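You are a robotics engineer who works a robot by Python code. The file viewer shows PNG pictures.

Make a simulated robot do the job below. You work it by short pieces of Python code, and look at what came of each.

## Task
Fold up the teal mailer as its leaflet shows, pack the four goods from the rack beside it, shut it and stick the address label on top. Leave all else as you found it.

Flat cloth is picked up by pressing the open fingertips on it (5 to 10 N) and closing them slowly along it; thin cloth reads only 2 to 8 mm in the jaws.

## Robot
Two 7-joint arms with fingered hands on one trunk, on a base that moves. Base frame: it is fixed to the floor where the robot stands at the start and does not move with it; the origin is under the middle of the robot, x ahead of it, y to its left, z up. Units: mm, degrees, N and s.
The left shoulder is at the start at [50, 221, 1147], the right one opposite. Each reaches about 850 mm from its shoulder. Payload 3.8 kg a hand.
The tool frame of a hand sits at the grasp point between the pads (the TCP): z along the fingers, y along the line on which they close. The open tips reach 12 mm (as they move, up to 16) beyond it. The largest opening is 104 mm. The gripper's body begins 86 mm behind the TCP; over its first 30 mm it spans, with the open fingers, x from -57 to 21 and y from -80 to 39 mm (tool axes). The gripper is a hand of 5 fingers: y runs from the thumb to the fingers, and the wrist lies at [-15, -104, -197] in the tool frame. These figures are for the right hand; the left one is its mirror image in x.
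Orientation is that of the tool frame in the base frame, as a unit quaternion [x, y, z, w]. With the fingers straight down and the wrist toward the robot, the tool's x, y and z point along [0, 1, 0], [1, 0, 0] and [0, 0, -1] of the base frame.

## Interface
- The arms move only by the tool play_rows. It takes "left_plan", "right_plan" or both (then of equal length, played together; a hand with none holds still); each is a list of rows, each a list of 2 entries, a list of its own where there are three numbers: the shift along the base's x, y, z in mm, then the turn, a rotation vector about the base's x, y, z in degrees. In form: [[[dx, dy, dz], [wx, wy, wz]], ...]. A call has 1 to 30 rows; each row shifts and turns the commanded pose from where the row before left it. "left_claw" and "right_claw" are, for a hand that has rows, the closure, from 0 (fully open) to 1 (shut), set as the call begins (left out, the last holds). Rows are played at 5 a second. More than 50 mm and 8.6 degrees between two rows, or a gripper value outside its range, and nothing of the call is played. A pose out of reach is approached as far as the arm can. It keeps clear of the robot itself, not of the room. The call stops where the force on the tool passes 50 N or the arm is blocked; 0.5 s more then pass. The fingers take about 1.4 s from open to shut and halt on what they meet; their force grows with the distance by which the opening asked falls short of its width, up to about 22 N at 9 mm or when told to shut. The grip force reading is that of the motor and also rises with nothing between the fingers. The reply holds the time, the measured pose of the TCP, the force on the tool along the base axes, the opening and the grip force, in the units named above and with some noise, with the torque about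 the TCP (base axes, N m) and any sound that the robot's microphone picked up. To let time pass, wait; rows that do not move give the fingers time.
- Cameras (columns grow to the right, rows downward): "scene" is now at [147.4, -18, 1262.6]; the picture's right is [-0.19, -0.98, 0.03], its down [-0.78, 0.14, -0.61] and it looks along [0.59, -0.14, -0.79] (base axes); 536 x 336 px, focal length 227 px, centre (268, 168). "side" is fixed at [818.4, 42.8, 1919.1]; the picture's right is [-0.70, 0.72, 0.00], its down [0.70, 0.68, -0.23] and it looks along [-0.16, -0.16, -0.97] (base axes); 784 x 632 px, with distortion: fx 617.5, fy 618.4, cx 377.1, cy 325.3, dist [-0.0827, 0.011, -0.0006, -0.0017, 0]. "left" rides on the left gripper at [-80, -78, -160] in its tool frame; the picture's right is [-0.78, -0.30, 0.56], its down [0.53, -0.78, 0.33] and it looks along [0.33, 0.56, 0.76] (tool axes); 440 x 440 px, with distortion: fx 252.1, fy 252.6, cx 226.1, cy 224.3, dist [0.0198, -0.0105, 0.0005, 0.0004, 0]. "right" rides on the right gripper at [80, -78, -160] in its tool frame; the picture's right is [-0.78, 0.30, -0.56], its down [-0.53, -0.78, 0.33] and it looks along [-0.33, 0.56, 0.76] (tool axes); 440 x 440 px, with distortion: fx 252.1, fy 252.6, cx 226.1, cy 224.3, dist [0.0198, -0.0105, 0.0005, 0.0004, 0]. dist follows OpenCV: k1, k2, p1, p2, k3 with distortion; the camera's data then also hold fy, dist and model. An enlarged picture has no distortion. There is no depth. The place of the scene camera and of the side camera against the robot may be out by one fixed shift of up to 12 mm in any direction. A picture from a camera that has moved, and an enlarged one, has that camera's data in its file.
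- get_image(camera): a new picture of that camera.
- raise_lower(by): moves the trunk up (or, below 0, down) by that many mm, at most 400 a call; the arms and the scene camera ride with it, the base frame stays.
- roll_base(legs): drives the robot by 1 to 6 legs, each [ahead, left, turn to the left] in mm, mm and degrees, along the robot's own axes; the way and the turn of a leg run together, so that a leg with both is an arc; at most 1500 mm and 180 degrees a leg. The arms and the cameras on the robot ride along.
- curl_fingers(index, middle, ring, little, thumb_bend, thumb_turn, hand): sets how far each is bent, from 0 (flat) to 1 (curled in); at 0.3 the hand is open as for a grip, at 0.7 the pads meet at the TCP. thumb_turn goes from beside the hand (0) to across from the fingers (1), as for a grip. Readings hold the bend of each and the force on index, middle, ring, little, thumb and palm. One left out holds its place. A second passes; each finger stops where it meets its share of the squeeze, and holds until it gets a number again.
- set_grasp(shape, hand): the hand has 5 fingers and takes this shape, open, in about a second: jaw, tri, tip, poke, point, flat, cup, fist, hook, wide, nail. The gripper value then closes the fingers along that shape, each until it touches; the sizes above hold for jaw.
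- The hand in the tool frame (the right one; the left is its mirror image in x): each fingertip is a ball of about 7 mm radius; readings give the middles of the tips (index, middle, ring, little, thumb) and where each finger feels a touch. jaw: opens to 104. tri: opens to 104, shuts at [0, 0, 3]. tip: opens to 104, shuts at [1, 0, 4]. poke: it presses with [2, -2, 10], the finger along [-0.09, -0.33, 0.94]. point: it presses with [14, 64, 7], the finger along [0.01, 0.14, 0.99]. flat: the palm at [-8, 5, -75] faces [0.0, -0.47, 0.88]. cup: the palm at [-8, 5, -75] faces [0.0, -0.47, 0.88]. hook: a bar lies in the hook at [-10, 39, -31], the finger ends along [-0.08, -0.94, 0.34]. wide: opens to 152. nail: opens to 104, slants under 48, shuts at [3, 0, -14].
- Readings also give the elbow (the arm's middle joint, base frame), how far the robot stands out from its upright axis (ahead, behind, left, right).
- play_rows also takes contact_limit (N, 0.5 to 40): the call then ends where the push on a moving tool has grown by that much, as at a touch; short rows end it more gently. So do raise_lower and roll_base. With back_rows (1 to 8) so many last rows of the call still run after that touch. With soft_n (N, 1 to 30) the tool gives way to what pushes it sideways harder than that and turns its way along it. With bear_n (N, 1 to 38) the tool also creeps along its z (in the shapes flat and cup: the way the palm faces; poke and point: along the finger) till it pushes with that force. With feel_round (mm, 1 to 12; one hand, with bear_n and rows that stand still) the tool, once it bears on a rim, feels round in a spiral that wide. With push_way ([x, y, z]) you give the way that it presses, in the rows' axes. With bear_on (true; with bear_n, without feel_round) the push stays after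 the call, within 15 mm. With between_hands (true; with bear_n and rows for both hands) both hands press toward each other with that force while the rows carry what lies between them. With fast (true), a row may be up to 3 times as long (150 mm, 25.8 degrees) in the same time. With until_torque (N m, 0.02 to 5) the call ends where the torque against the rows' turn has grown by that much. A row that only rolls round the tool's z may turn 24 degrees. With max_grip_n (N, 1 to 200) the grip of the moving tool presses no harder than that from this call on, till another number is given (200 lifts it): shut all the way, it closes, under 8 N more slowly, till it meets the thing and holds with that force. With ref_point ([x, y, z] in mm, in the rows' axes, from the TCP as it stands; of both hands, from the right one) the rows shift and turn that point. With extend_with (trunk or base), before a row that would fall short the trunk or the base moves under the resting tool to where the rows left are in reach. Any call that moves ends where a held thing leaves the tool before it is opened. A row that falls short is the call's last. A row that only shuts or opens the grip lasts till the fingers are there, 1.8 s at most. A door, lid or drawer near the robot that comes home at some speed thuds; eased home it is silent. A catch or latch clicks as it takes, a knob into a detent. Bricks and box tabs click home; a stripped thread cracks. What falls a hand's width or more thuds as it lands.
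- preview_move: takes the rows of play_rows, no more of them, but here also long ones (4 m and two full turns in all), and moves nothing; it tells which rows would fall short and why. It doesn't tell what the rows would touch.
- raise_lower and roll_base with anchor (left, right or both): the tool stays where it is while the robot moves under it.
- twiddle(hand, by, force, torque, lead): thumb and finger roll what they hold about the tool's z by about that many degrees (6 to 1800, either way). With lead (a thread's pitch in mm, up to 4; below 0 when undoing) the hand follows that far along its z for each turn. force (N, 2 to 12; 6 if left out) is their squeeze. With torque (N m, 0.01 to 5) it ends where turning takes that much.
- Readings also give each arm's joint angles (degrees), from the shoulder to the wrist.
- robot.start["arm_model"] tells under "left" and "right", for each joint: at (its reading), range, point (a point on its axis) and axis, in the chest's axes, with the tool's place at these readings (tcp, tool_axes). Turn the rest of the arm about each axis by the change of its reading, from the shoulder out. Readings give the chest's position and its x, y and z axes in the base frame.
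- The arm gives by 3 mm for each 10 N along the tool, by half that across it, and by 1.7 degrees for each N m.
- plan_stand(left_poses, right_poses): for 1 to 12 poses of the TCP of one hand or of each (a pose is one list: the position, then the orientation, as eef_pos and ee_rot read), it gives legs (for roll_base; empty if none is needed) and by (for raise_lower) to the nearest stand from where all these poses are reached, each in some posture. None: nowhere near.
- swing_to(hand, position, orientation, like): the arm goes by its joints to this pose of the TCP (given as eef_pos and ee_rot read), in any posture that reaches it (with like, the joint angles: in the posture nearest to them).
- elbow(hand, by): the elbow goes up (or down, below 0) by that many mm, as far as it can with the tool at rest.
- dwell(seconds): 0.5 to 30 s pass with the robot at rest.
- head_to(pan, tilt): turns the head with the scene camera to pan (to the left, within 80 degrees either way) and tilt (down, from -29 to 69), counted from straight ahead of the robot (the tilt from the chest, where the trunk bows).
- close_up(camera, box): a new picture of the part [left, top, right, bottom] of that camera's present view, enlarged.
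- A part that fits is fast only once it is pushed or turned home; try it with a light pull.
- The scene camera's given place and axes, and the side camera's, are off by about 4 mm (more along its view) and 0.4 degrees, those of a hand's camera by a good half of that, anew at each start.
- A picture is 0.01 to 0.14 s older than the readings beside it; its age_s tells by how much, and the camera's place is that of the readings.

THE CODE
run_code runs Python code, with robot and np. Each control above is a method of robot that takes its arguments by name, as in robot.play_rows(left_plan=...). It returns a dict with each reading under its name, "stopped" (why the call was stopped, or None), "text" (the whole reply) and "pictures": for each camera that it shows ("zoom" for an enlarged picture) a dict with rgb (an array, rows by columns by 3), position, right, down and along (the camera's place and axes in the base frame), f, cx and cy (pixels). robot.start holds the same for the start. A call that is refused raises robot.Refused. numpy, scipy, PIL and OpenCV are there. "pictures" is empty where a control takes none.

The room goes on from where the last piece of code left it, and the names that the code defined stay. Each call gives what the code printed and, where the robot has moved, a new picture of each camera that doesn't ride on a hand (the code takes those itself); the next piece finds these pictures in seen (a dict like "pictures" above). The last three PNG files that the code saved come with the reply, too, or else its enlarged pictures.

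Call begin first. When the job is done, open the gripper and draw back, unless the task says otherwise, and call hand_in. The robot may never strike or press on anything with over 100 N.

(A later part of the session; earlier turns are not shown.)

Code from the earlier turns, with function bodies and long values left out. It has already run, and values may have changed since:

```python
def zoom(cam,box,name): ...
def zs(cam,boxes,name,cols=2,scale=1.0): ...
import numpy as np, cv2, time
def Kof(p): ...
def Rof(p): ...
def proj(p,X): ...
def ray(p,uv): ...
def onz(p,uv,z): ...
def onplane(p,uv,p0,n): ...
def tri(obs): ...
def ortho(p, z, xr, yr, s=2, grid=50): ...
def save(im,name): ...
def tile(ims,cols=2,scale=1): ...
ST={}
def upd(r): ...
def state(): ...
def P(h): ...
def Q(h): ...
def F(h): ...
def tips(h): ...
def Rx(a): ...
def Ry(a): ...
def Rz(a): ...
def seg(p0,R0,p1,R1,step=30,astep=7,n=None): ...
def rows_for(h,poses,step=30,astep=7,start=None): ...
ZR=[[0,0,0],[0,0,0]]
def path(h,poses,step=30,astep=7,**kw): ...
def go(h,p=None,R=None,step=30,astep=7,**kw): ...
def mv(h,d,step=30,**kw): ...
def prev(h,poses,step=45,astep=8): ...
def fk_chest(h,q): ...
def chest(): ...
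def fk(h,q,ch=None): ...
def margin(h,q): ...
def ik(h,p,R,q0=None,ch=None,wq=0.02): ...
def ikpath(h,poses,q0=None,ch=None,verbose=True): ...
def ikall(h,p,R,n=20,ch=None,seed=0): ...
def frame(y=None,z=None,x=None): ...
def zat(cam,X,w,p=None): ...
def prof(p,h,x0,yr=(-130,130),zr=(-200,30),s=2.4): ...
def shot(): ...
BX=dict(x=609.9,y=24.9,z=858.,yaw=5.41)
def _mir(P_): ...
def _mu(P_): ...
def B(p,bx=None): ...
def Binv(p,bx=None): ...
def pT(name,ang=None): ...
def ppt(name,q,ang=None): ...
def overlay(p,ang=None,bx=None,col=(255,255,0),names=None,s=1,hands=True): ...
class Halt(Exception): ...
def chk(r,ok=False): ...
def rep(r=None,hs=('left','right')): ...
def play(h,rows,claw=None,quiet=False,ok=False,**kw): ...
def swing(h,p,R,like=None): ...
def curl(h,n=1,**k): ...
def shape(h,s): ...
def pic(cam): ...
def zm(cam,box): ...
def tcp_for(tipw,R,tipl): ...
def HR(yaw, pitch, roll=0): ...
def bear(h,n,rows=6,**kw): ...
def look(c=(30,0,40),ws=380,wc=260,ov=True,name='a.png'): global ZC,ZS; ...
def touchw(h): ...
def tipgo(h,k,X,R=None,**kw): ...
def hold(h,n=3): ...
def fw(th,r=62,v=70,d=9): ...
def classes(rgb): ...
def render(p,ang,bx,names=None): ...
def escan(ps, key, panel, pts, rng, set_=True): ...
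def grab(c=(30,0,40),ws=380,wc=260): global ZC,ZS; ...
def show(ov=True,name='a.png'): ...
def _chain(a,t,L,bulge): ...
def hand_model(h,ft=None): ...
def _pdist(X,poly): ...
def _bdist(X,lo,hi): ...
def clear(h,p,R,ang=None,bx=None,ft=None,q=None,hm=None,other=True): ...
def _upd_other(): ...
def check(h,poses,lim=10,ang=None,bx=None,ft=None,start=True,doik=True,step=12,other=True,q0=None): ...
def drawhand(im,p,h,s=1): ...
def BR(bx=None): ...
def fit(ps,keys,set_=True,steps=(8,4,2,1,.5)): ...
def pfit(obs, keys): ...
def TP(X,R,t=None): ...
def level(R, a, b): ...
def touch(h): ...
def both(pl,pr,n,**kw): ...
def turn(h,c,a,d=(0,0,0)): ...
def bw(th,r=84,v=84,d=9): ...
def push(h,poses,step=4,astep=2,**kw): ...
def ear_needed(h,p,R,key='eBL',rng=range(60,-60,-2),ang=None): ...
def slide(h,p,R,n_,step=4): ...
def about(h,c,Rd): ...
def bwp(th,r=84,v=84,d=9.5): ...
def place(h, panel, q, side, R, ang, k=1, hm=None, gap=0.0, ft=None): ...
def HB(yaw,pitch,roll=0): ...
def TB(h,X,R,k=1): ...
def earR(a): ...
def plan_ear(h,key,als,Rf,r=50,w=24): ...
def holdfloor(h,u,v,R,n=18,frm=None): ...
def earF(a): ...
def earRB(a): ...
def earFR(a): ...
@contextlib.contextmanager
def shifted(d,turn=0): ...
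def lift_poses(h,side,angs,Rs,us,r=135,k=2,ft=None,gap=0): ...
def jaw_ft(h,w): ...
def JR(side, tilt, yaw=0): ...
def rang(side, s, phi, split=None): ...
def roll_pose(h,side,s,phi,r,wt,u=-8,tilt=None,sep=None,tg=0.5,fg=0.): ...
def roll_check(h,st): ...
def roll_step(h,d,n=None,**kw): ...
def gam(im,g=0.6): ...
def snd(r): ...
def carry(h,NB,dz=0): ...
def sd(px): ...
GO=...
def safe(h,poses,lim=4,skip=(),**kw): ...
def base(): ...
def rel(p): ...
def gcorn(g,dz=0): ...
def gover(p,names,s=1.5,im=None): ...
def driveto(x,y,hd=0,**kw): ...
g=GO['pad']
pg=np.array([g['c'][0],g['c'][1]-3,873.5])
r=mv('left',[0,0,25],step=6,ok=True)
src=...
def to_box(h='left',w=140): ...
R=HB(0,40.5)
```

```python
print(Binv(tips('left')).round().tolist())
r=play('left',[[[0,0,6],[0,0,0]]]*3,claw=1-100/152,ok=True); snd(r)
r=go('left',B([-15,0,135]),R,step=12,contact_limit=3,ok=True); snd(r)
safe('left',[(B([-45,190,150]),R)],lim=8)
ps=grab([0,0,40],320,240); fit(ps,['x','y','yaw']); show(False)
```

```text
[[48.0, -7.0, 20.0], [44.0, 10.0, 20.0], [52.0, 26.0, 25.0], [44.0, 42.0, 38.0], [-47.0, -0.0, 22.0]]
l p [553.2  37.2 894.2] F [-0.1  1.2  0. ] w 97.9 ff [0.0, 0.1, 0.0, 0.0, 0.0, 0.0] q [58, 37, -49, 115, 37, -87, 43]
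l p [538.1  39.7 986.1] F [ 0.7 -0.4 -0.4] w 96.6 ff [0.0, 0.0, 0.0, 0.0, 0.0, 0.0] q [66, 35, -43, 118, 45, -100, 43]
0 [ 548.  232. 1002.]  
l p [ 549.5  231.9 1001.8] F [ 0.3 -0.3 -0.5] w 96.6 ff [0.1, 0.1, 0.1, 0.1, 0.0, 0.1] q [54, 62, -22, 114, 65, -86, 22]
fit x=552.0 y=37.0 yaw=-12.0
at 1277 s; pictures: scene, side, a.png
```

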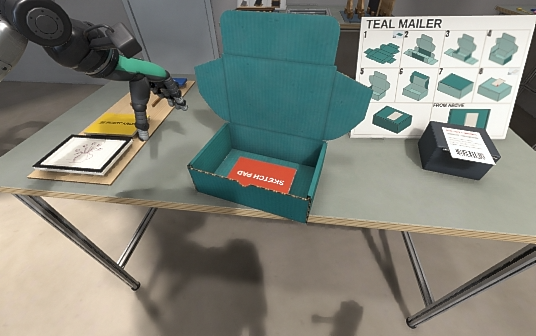

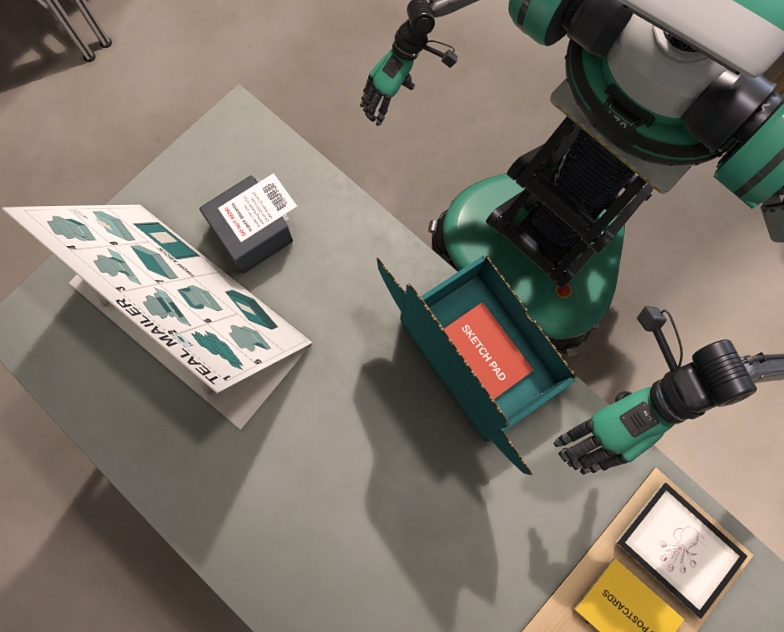

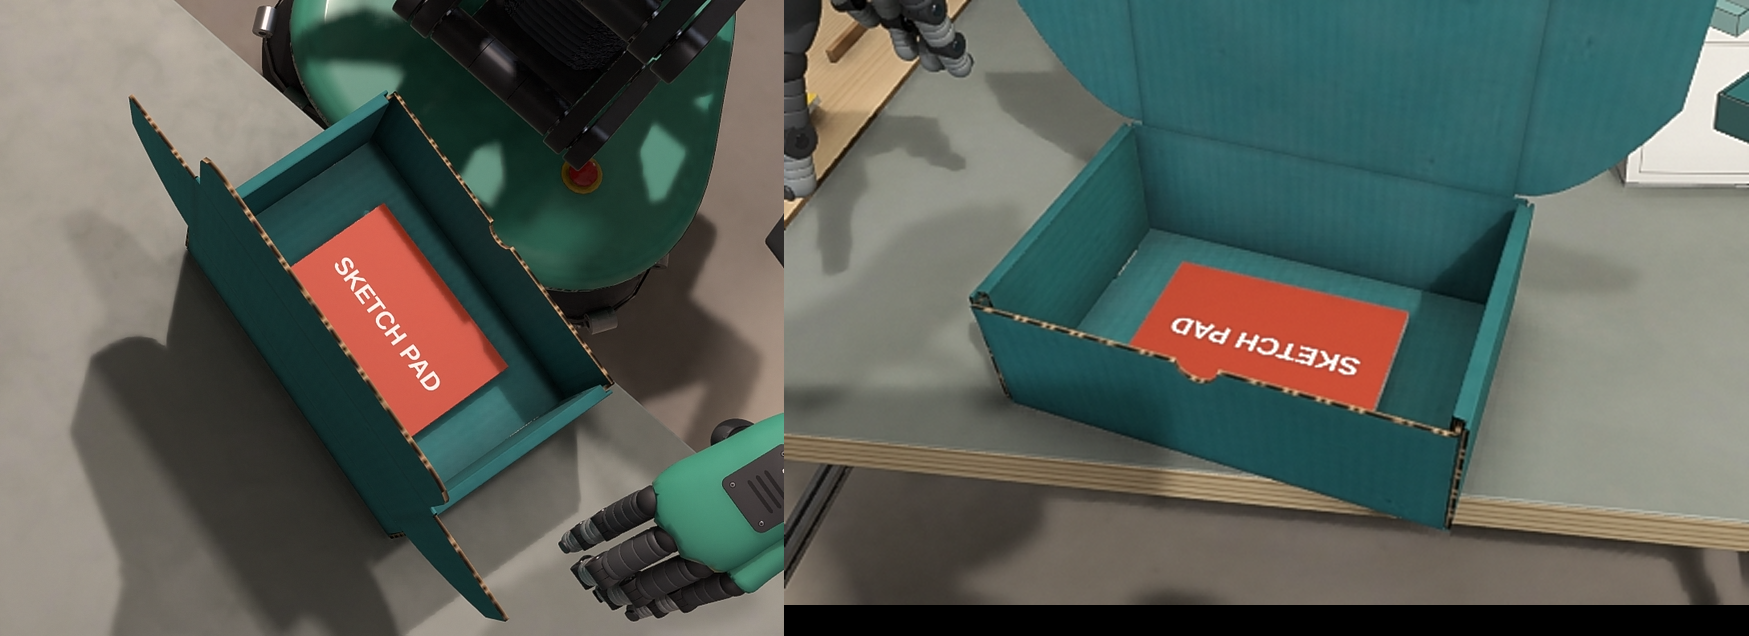

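```python
shape('left','jaw'); play('left',[ZR]*3,claw=1-45/104,quiet=True)
driveto(40,100)
R=HB(-84,40.5)
ps_=[(P('left')*[1,1,0]+[-20,-30,1010],HR(-60,40.5)),(B([8,130,130]),R),(B([8,130,35]),R)]
check('left',ps_,lim=15)
safe('left',ps_,lim=5,step=20)
r=mv('left',[0,145,0],step=6,contact_limit=5,ok=True); snd(r)
BX.update(x=572,y=165,yaw=-3)
r=mv('left',[0,-10,0],step=5,ok=True)
ps=grab([0,0,40],420,330); fit(ps,['x','y','yaw'],steps=(16,8,4,2,1,.5)); show(True)
```

```text
base [42.5 95.  -0.3]
0 [ 545.  348. 1010.] q [58, 54, -21, 103, 89, -93, -26] err 0 marg 22 
1 [587. 162. 982.] q [75, 23, -40, 78, 87, -99, -50] err 0 marg 16 
2 [587. 162. 887.] q [65, 24, -42, 78, 83, -91, -57] err 0 marg 20 rL:middle_tip 10 iL:middle_tip 9 eBL:middle_tip 13
0 [ 545.  348. 1010.]  
1 [587. 162. 982.]  
2 [587. 162. 887.]  
l p [587.7 161.2 887. ] F [-0.9  0.7  0. ] w 45.4 ff [0.1, 0.0, 0.0, 0.1, 0.0, 0.0] q [65, 24, -42, 78, 83, -91, -56]
l p [586.3 306.5 886.9] F [-0.8 -1.3  0.4] w 45.5 ff [0.5, 0.3, 0.1, 0.0, 0.0, 0.0] q [62, 39, -35, 77, 90, -97, -69]
l p [585.  296.8 887.1] F [0.3 0.  0.1] w 45.1 ff [0.0, 0.0, 0.1, 0.0, 0.1, 0.0] q [62, 38, -36, 78, 90, -97, -68]
fit x=567.5 y=164.0 yaw=-4.8
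at 1297 s; pictures: scene, side, a.png
```

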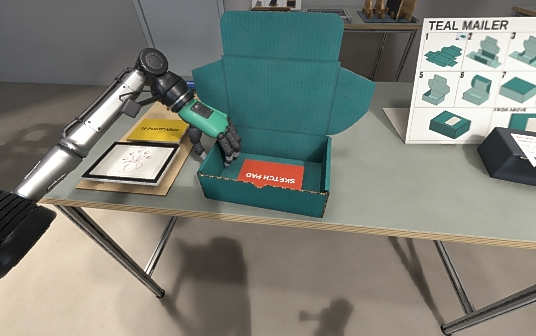

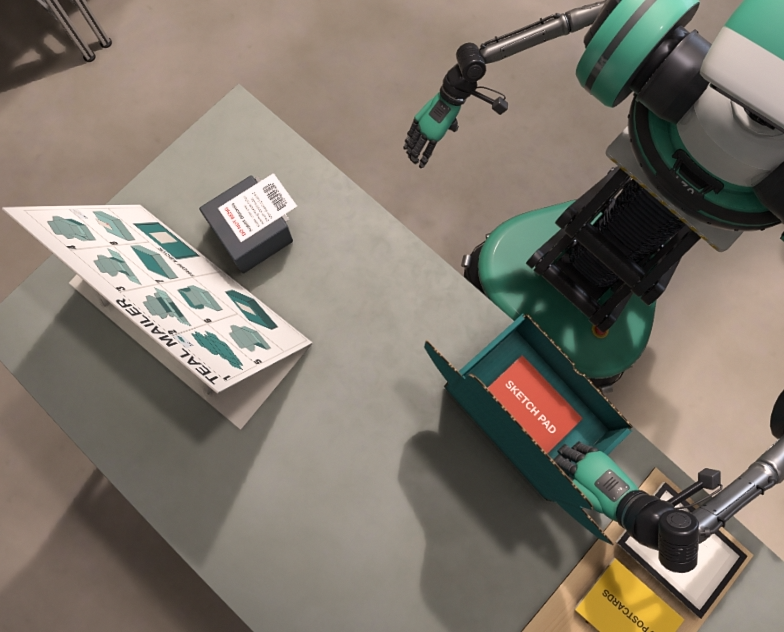

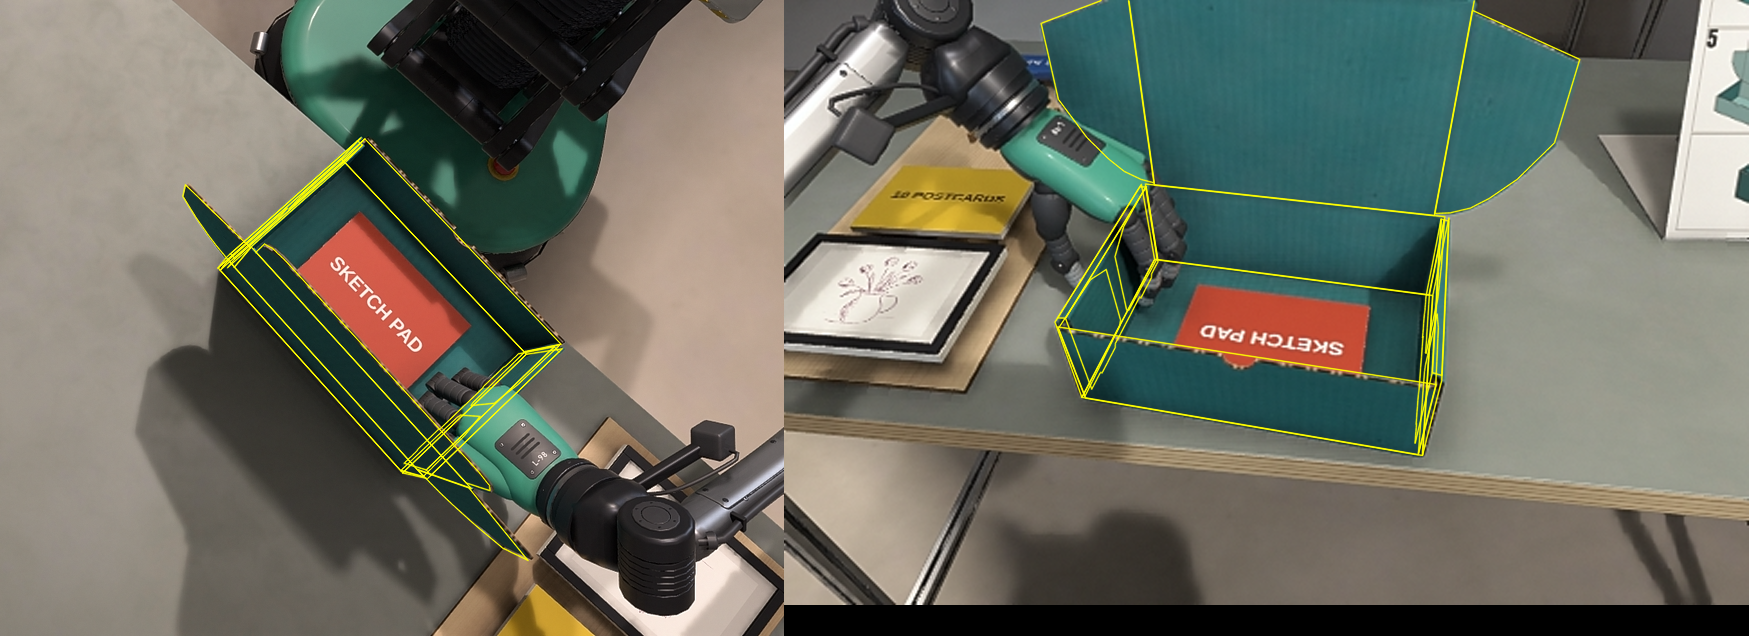

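```python
safe('left',[(P('left')+[-8,0,95],None),(np.array([540,400,1000]),HR(-45,40.5)),(np.array([570,500,990]),HR(0,40.5))],lim=6,step=20)
driveto(95,170)
upd(robot.head_to(pan=22,tilt=30))
shape('left','wide'); play('left',[ZR]*4,claw=1-114/152,quiet=True); print(ST['left_grip_width'],ST['left_fingertips'])
g=GO['cards']; R=HR(g['yaw'],40.5)
safe('left',[(np.array([702,501,960]),R),(np.array([703,501,900]),R)],lim=8,step=20)
L1=pic('left'); S1=zat('scene',[670,500,875],120); S2=zat('side',[660,500,875],170)
save(tile([gover(L1,['cards','frame'],1.8),gover(S1,['cards','frame'],1.8)]),'c.png'); save(gover(S2,['cards','frame'],1.3),'b.png')
print(tips('left').round(1).tolist())
```

```text
0 [577. 297. 982.]  iL:index_tip 7
1 [ 540.  400. 1000.]  
2 [570. 500. 990.]  
l p [569.7 499.6 990.6] F [-0.6  0.7 -0.6] w 45.1 ff [0.0, 0.0, 0.0, 0.0, 0.0, 0.0] q [44, 76, -16, 106, 70, -76, 20]
base [ 93.  169.7  -0.1]
113.2 [[-5.8, 63.0, 0.6], [11.0, 64.8, 1.7], [28.3, 63.7, -3.2], [44.4, 61.8, -23.0], [0.5, -64.5, -1.1]]
0 [702. 501. 960.]  
1 [703. 501. 900.]  
l p [703.2 504.1 900.4] F [-0.5  0.2 -0.5] w 113.7 ff [0.1, 0.0, 0.1, 0.1, 0.1, 0.0] q [53, 53, -31, 94, 49, -75, 24]
[[766.4, 500.3, 899.9], [767.6, 517.1, 898.8], [766.0, 534.4, 903.6], [765.3, 550.2, 923.8], [638.7, 502.6, 901.4]]
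at 1312 s; pictures: scene, side, c.png, b.png
```

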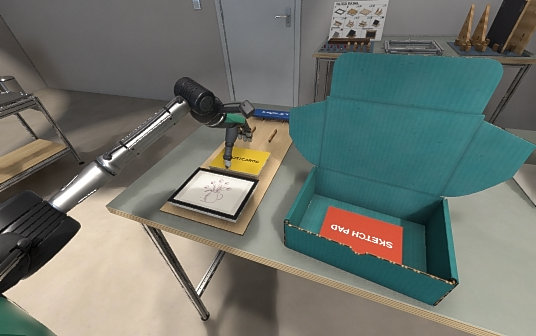

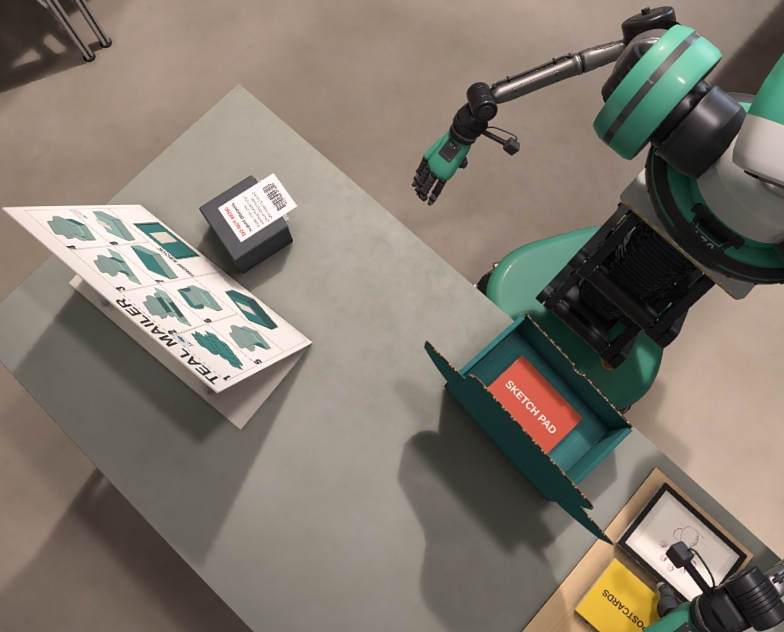

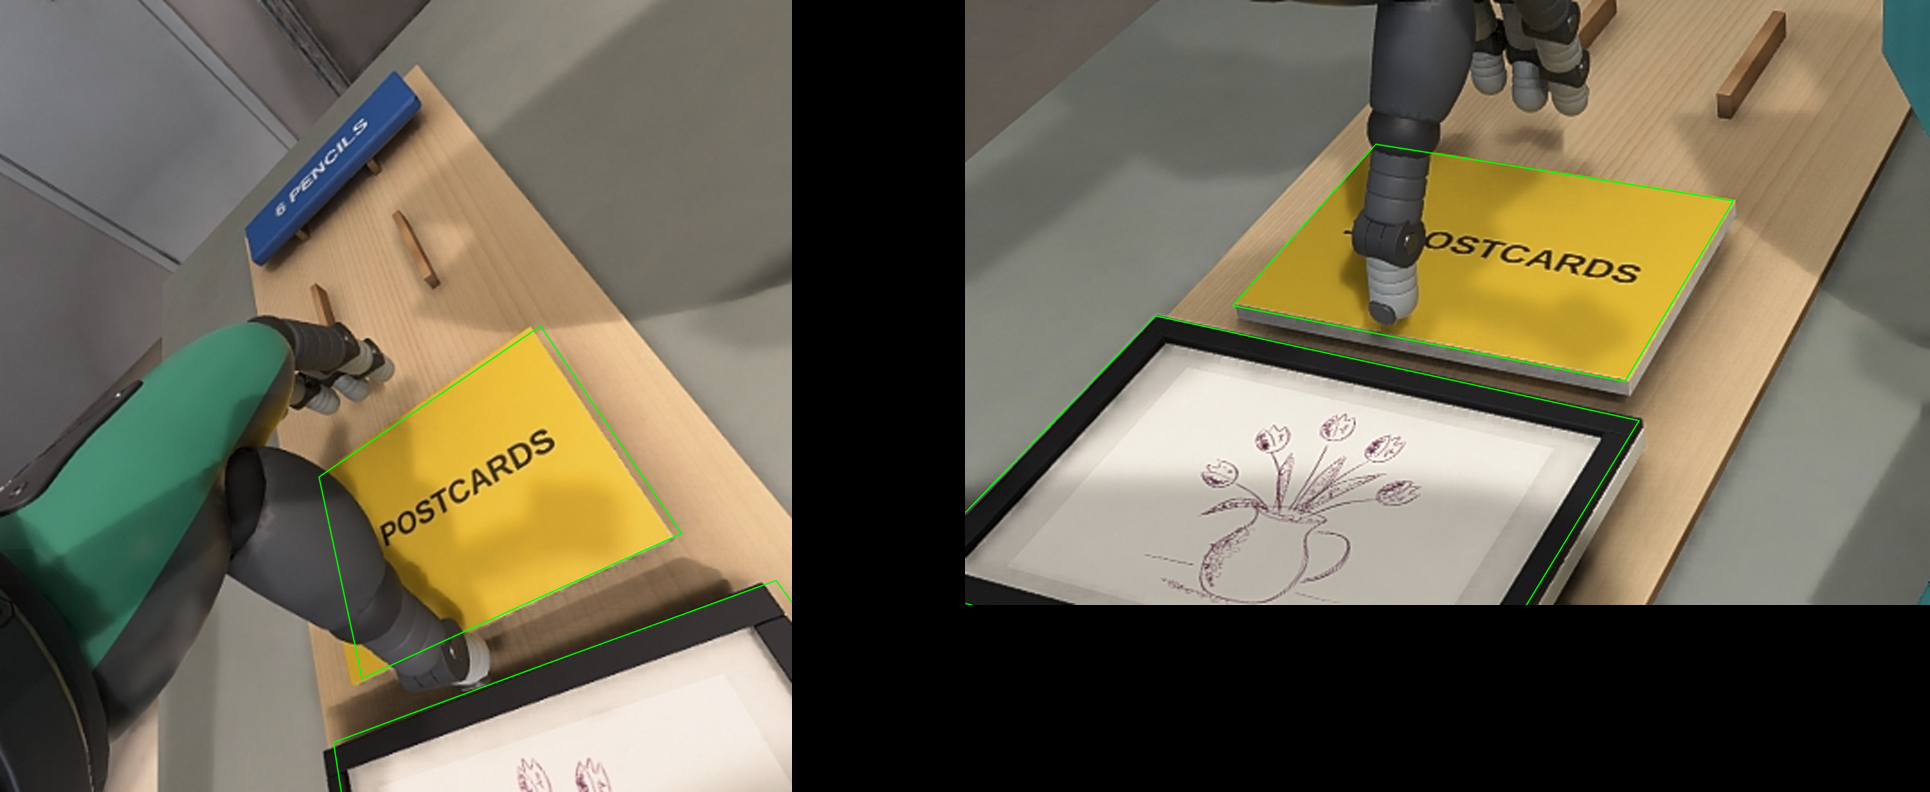

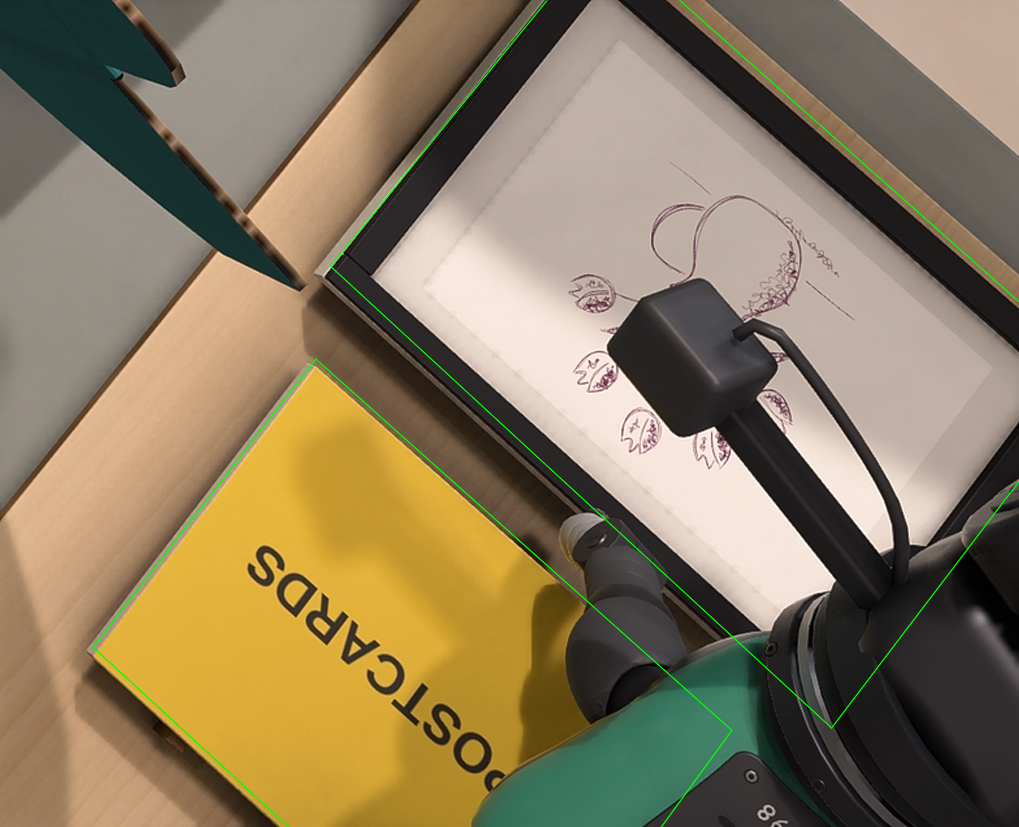

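```python
pg=np.array([705.8,500,866.0])
go('left',pg+[0,0,24],R,step=5)
r=go('left',pg,R,step=2,contact_limit=2.5,ok=True)
print(tips('left').round(1).tolist())
r=play('left',[ZR]*6,claw=1.0,max_grip_n=9,ok=True)
def tz(h='left'): return [None if t is None else round(t[2],1) for t in ST[h+'_touch']]
print(ST['left_fingertips'],tz())
r=mv('left',[0,0,8],step=4,ok=True); snd(r)
ims=[]
for i in range(4):
    r=upd(robot.dwell(seconds=4)); print(ST['time_s'],ST['left_grip_width'],ST['left_mean force'],tz(),ST['left_finger forces'])
    if i in(0,3): ims.append(zat('scene',P('left')+[-55,0,0],40))
save(tile(ims,scale=1.7),'c.png')
```

```text
l p [704.6 497.  891.7] F [0.2 0.4 0. ] w 113.7 ff [0.0, 0.1, 0.0, 0.0, 0.0, 0.0] q [53, 51, -32, 94, 47, -74, 25]
l p [707.2 498.2 866.1] F [-1.3  1.   2.3] w 113.8 ff [0.0, 1.9, 0.1, 0.0, 0.2, 0.0] q [50, 51, -32, 92, 46, -71, 25]
[[770.3, 494.2, 865.5], [771.7, 511.0, 864.4], [770.1, 528.3, 869.3], [769.4, 544.1, 889.5], [642.4, 496.8, 867.0]]
l p [706.7 499.3 866.6] F [-0.8 -0.1  5.1] w 103.2 ff [4.7, 5.2, 0.5, 0.0, 8.2, 0.0] q [50, 51, -32, 93, 46, -70, 25]
[[-6.2, 59.1, 2.3], [11.0, 54.9, 3.2], [27.9, 57.5, 0.1], [42.7, 60.5, -21.1], [0.3, -61.9, 1.2]] [-7.9, 7.8, -0.7, None, -8.1]
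l p [705.7 499.7 872.8] F [0.9 0.5 0.1] w 101.7 ff [7.0, 3.4, 0.8, 0.0, 10.5, 0.1] q [51, 51, -32, 93, 46, -72, 25]
1325.0 101.0 [0.1, -0.05, -0.61] [-6.7, -1.4, -1.3, None, -6.7] [5.5, 3.7, 1.4, 0.0, 9.7, 0.0]
1329.1 101.0 [0.08, -0.11, -0.5] [-6.7, -0.6, -1.3, None, -7.0] [5.5, 3.6, 1.4, 0.0, 9.6, 0.0]
1333.2 101.4 [0.03, 0.04, -0.53] [-6.7, 0.2, -1.5, None, -7.8] [5.7, 2.9, 0.8, 0.0, 8.8, 0.0]
1337.2 102.2 [0.03, -0.02, -0.62] [-7.5, -0.7, -0.7, None, -6.9] [5.1, 3.0, 0.8, 0.0, 8.4, 0.1]
at 1337 s; pictures: scene, side, c.png
```

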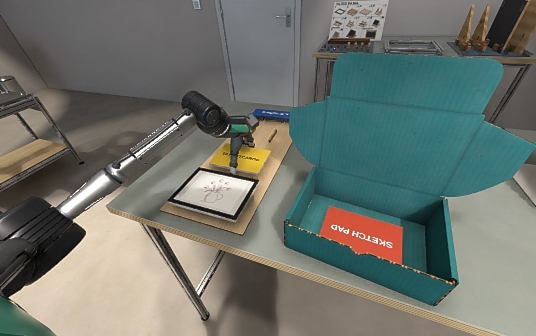

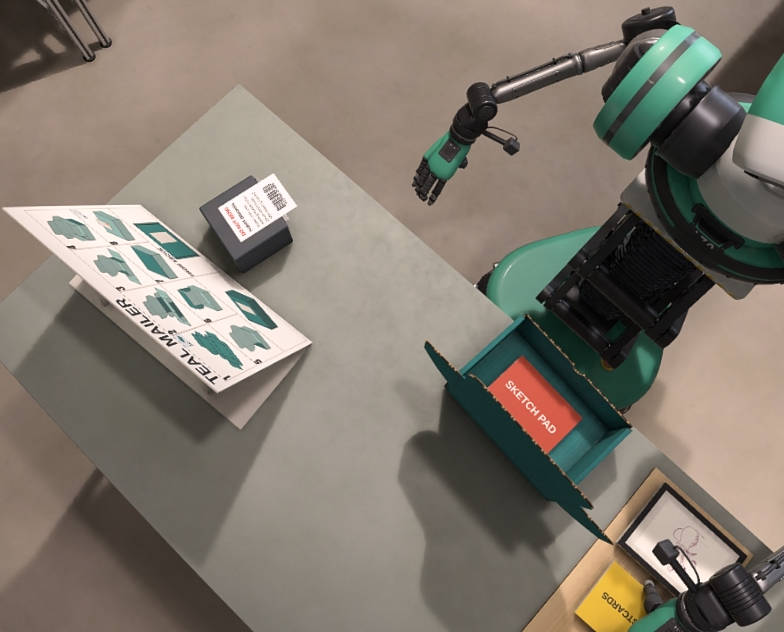

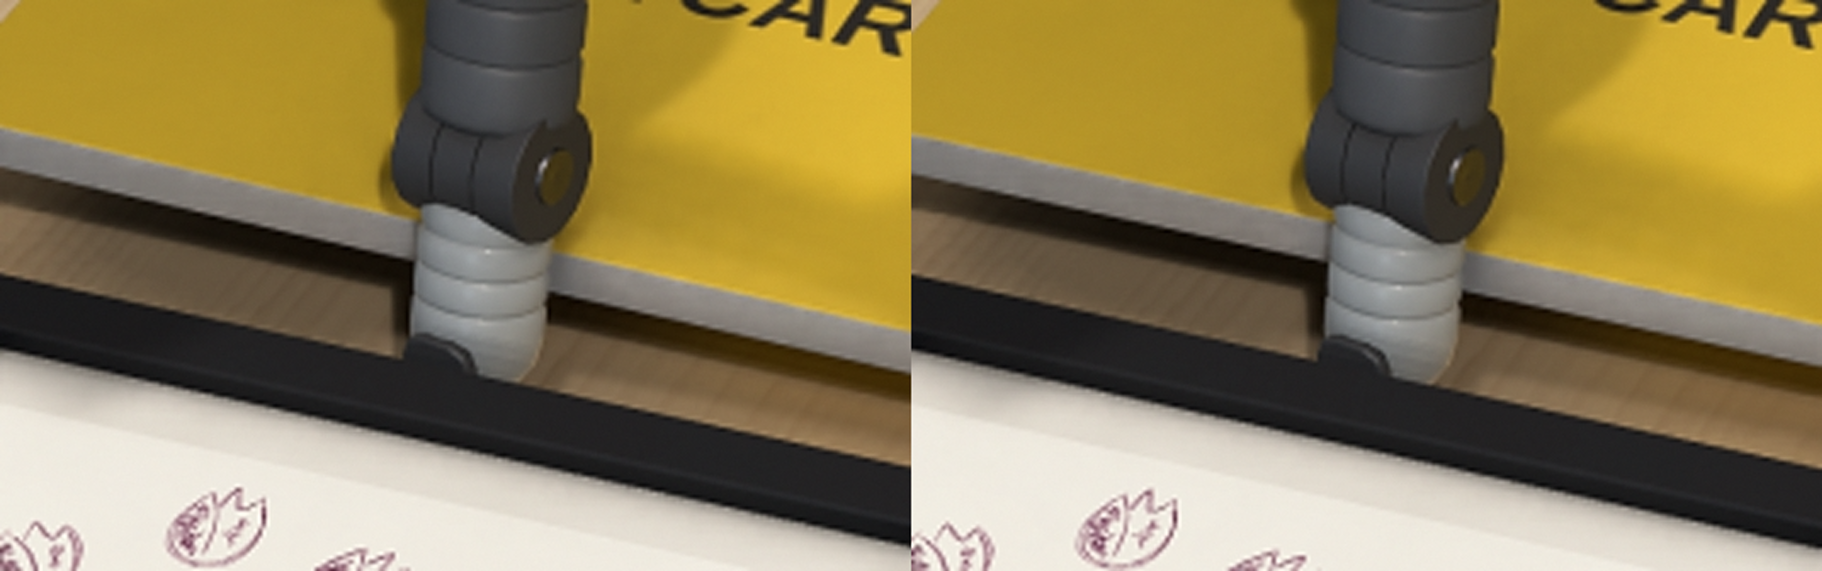

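```python
R=HB(0,40.5)
ps_=[(P('left')+[0,0,50],None),(np.array([640,500,985]),None),(np.array([560,480,990]),R),(np.array([560,300,990]),R),(B([-4,0,135]),R)]
check('left',ps_,lim=20)
safe('left',ps_,lim=8,step=20,astep=3)
print(ST['left_grip_width'],tz())
ps=grab([0,0,60],380,300); fit(ps,['x','y','yaw'],set_=False)
if tz()[0] is not None and tz()[0]<0:
    safe('left',[(B([0,-2,120]),R),(B([0,-2,28]),R)],lim=4,step=14)
    r=go('left',B([0,-2,8]),R,step=2,contact_limit=1.5,ok=True); print(Binv(P('left')),Binv(tips('left')).round().tolist(),tz())
ps=grab([0,0,40],320,240); show(False)
```

```text
0 [706. 500. 923.] q [56, 51, -31, 94, 49, -78, 24] err 0 marg 37 rack:middle_tip 18 goods:middle_tip -9
1 [640. 500. 985.] q [53, 62, -24, 109, 57, -86, 30] err 0 marg 29 
2 [560. 480. 990.] q [38, 84, -14, 127, 73, -74, 35] err 0 marg 17 
3 [560. 300. 990.] q [68, 47, -46, 129, 51, -101, 56] err 0 marg 13 
4 [564. 164. 987.] q [89, 27, -70, 117, 51, -100, 74] err 0 marg 14 
0 [706. 500. 923.]  goods:middle_tip -9
1 [640. 500. 985.]  
2 [560. 480. 990.]  
3 [560. 300. 990.]  
4 [564. 164. 987.]  
Traceback (most recent call last):
  File "code155", line 4, in <module>
    safe('left',ps_,lim=8,step=20,astep=3)
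    ~~~~^^^^^^^^^^^^^^^^^^^^^^^^^^^^^^^^^^
Halt: clearance -9
at 1337 s; pictures: none, as the robot has not moved
```

```python
mv('left',[0,0,50],step=12)
ps_=ps_[1:]
safe('left',ps_,lim=8,step=20,astep=3)
print(ST['left_grip_width'],tz())
ps=grab([0,0,60],380,300); fit(ps,['x','y','yaw'],set_=False)
if tz()[0] is not None and tz()[0]<0:
    safe('left',[(B([0,-2,120]),R),(B([0,-2,28]),R)],lim=4,step=14)
    r=go('left',B([0,-2,8]),R,step=2,contact_limit=1.5,ok=True); print(Binv(P('left')),Binv(tips('left')).round().tolist(),tz())
ps=grab([0,0,40],320,240); show(False)
```

```text
l p [706.6 500.3 922.6] F [ 1.1 -0.5 -1.1] w 101.3 ff [5.0, 3.2, 0.8, 0.0, 8.3, 0.1] q [56, 51, -31, 94, 49, -78, 24]
0 [640. 500. 985.]  
1 [560. 480. 990.]  
2 [560. 300. 990.]  
3 [564. 164. 987.]  
l p [564.4 162.4 986.2] F [ 0.9  0.1 -0.8] w 101.3 ff [4.8, 3.7, 0.7, 0.0, 8.4, 0.0] q [80, 23, -62, 116, 44, -106, 69]
101.3 [-6.3, -1.5, -3.4, None, -5.5]
fit x=566.5 y=164.5 yaw=-4.8
0 [567. 162. 972.]  
1 [567. 162. 880.]  
l p [564.6 161.7 880.9] F [ 0.7 -0.2 -0.7] w 101.4 ff [4.9, 3.4, 0.7, 0.0, 8.5, 0.0] q [71, 26, -71, 116, 32, -95, 71]
STOPPED: stopped in row 9 (left hand): the force on the tool changed by as much as was asked; the commanded pose now lies on the row's line, as far along as the tool got
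  > stopped in row 9 (left hand): the force on the tool changed by as much as was asked; the commanded pose now lies on the row's line, as far along as the tool got
l p [568.9 163.3 868.5] F [-0.3  0.5  0.6] w 96.1 ff [5.0, 3.0, 0.8, 0.0, 10.0, 0.1] q [70, 27, -72, 116, 32, -93, 72]
[ 1.5 -0.6 16.5] [[60.0, -7.0, 14.0], [55.0, 11.0, 12.0], [57.0, 26.0, 16.0], [62.0, 42.0, 38.0], [-60.0, 0.0, 15.0]] [-7.3, -1.1, -2.1, None, -5.9]
at 1352 s; pictures: scene, side, a.png
```

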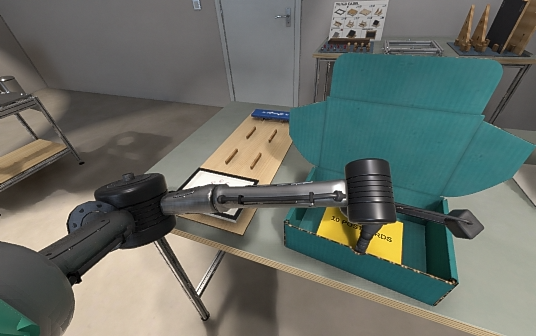

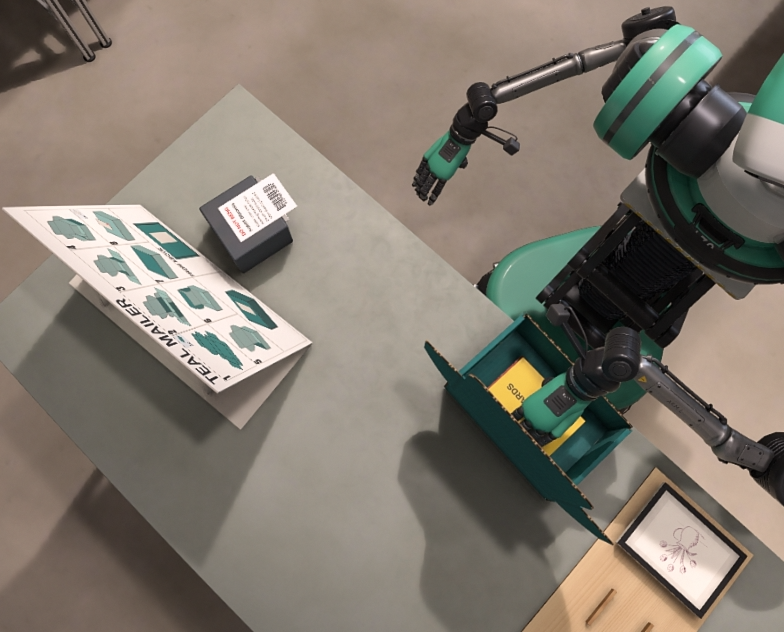

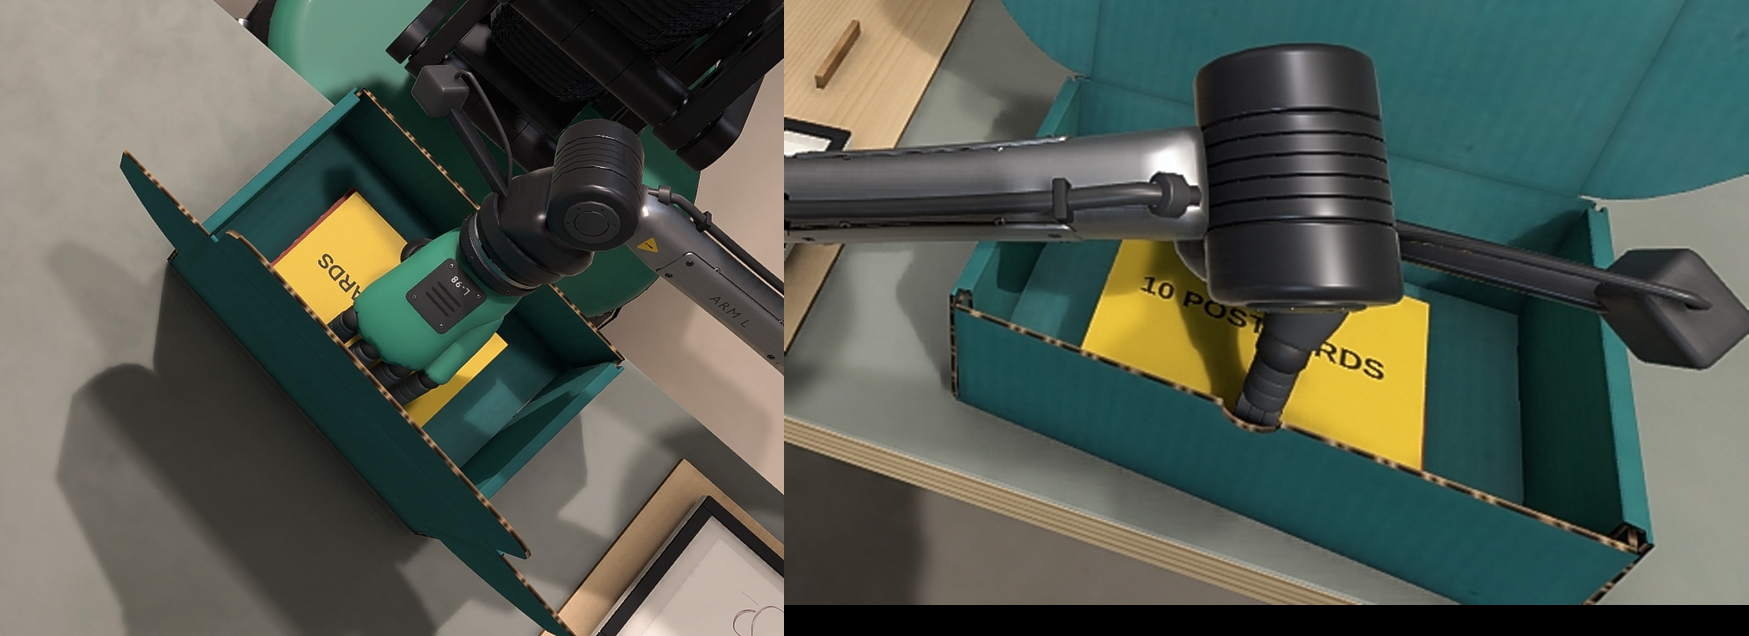

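```python
r=play('left',[ZR]*4,claw=1-106/152,ok=True); snd(r)
r=play('left',[ZR]*3,claw=1-116/152,ok=True); snd(r)
r=go('left',B([-2,0,130]),R,step=10,contact_limit=3,ok=True); snd(r)
safe('left',[(np.array([550,300,990]),R),(np.array([560,500,980]),HR(0.6,40.5))],lim=8,step=20)
driveto(45,150)
ps=grab([0,0,40],320,240); fit(ps,['x','y','yaw']); show(False)
play('left',[ZR]*4,claw=1-143/152,quiet=True); print(ST['left_grip_width'],ST['left_fingertips'])
safe('left',[(np.array([565,498,900]),HR(0.6,40.5))],lim=5,step=15)
L1=pic('left'); S1=zat('scene',[565,500,875],130); S2=zat('side',[565,500,875],170)
save(tile([gover(L1,['frame'],1.8),gover(S1,['frame'],1.8)]),'c.png'); save(gover(S2,['frame'],1.3),'b.png')
print(tips('left').round(1).tolist())
```

```text
l p [568.9 163.3 868.7] F [-1.1  0.3  0.1] w 105.2 ff [0.5, 0.0, 0.0, 0.0, 1.2, 0.0] q [70, 27, -72, 116, 32, -93, 72]
l p [569.1 163.3 868.4] F [ 0.4 -0.3  0.5] w 114.8 ff [0.1, 0.0, 0.0, 0.0, 0.1, 0.0] q [70, 27, -72, 116, 32, -93, 72]
l p [564.9 164.1 983.7] F [-1.8  0.3  0. ] w 114.8 ff [0.0, 0.0, 0.0, 0.0, 0.1, 0.0] q [80, 23, -62, 116, 44, -105, 68]
0 [550. 300. 990.]  
1 [560. 500. 980.]  
l p [557.8 500.  979.1] F [ 0.3 -0.3  0. ] w 114.8 ff [0.0, 0.0, 0.1, 0.0, 0.0, 0.0] q [56, 90, -37, 127, 72, -69, 41]
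base [ 45.8 150.6   0.2]
fit x=567.0 y=164.0 yaw=-4.8
142.7 [[-6.5, 78.0, -10.9], [11.5, 79.5, -8.8], [27.7, 79.1, -12.9], [44.5, 73.6, -33.6], [0.1, -79.0, -11.3]]
0 [565. 498. 900.]  
l p [563.8 496.4 900.4] F [-0.8 -0.1 -0.9] w 142.7 ff [0.0, 0.1, 0.0, 0.0, 0.0, 0.0] q [50, 79, -42, 114, 61, -63, 37]
[[641.9, 491.1, 911.0], [643.1, 509.1, 909.0], [642.5, 525.3, 913.2], [636.8, 541.8, 934.0], [484.8, 495.2, 911.9]]
at 1374 s; pictures: scene, side, a.png, c.png, b.png
```

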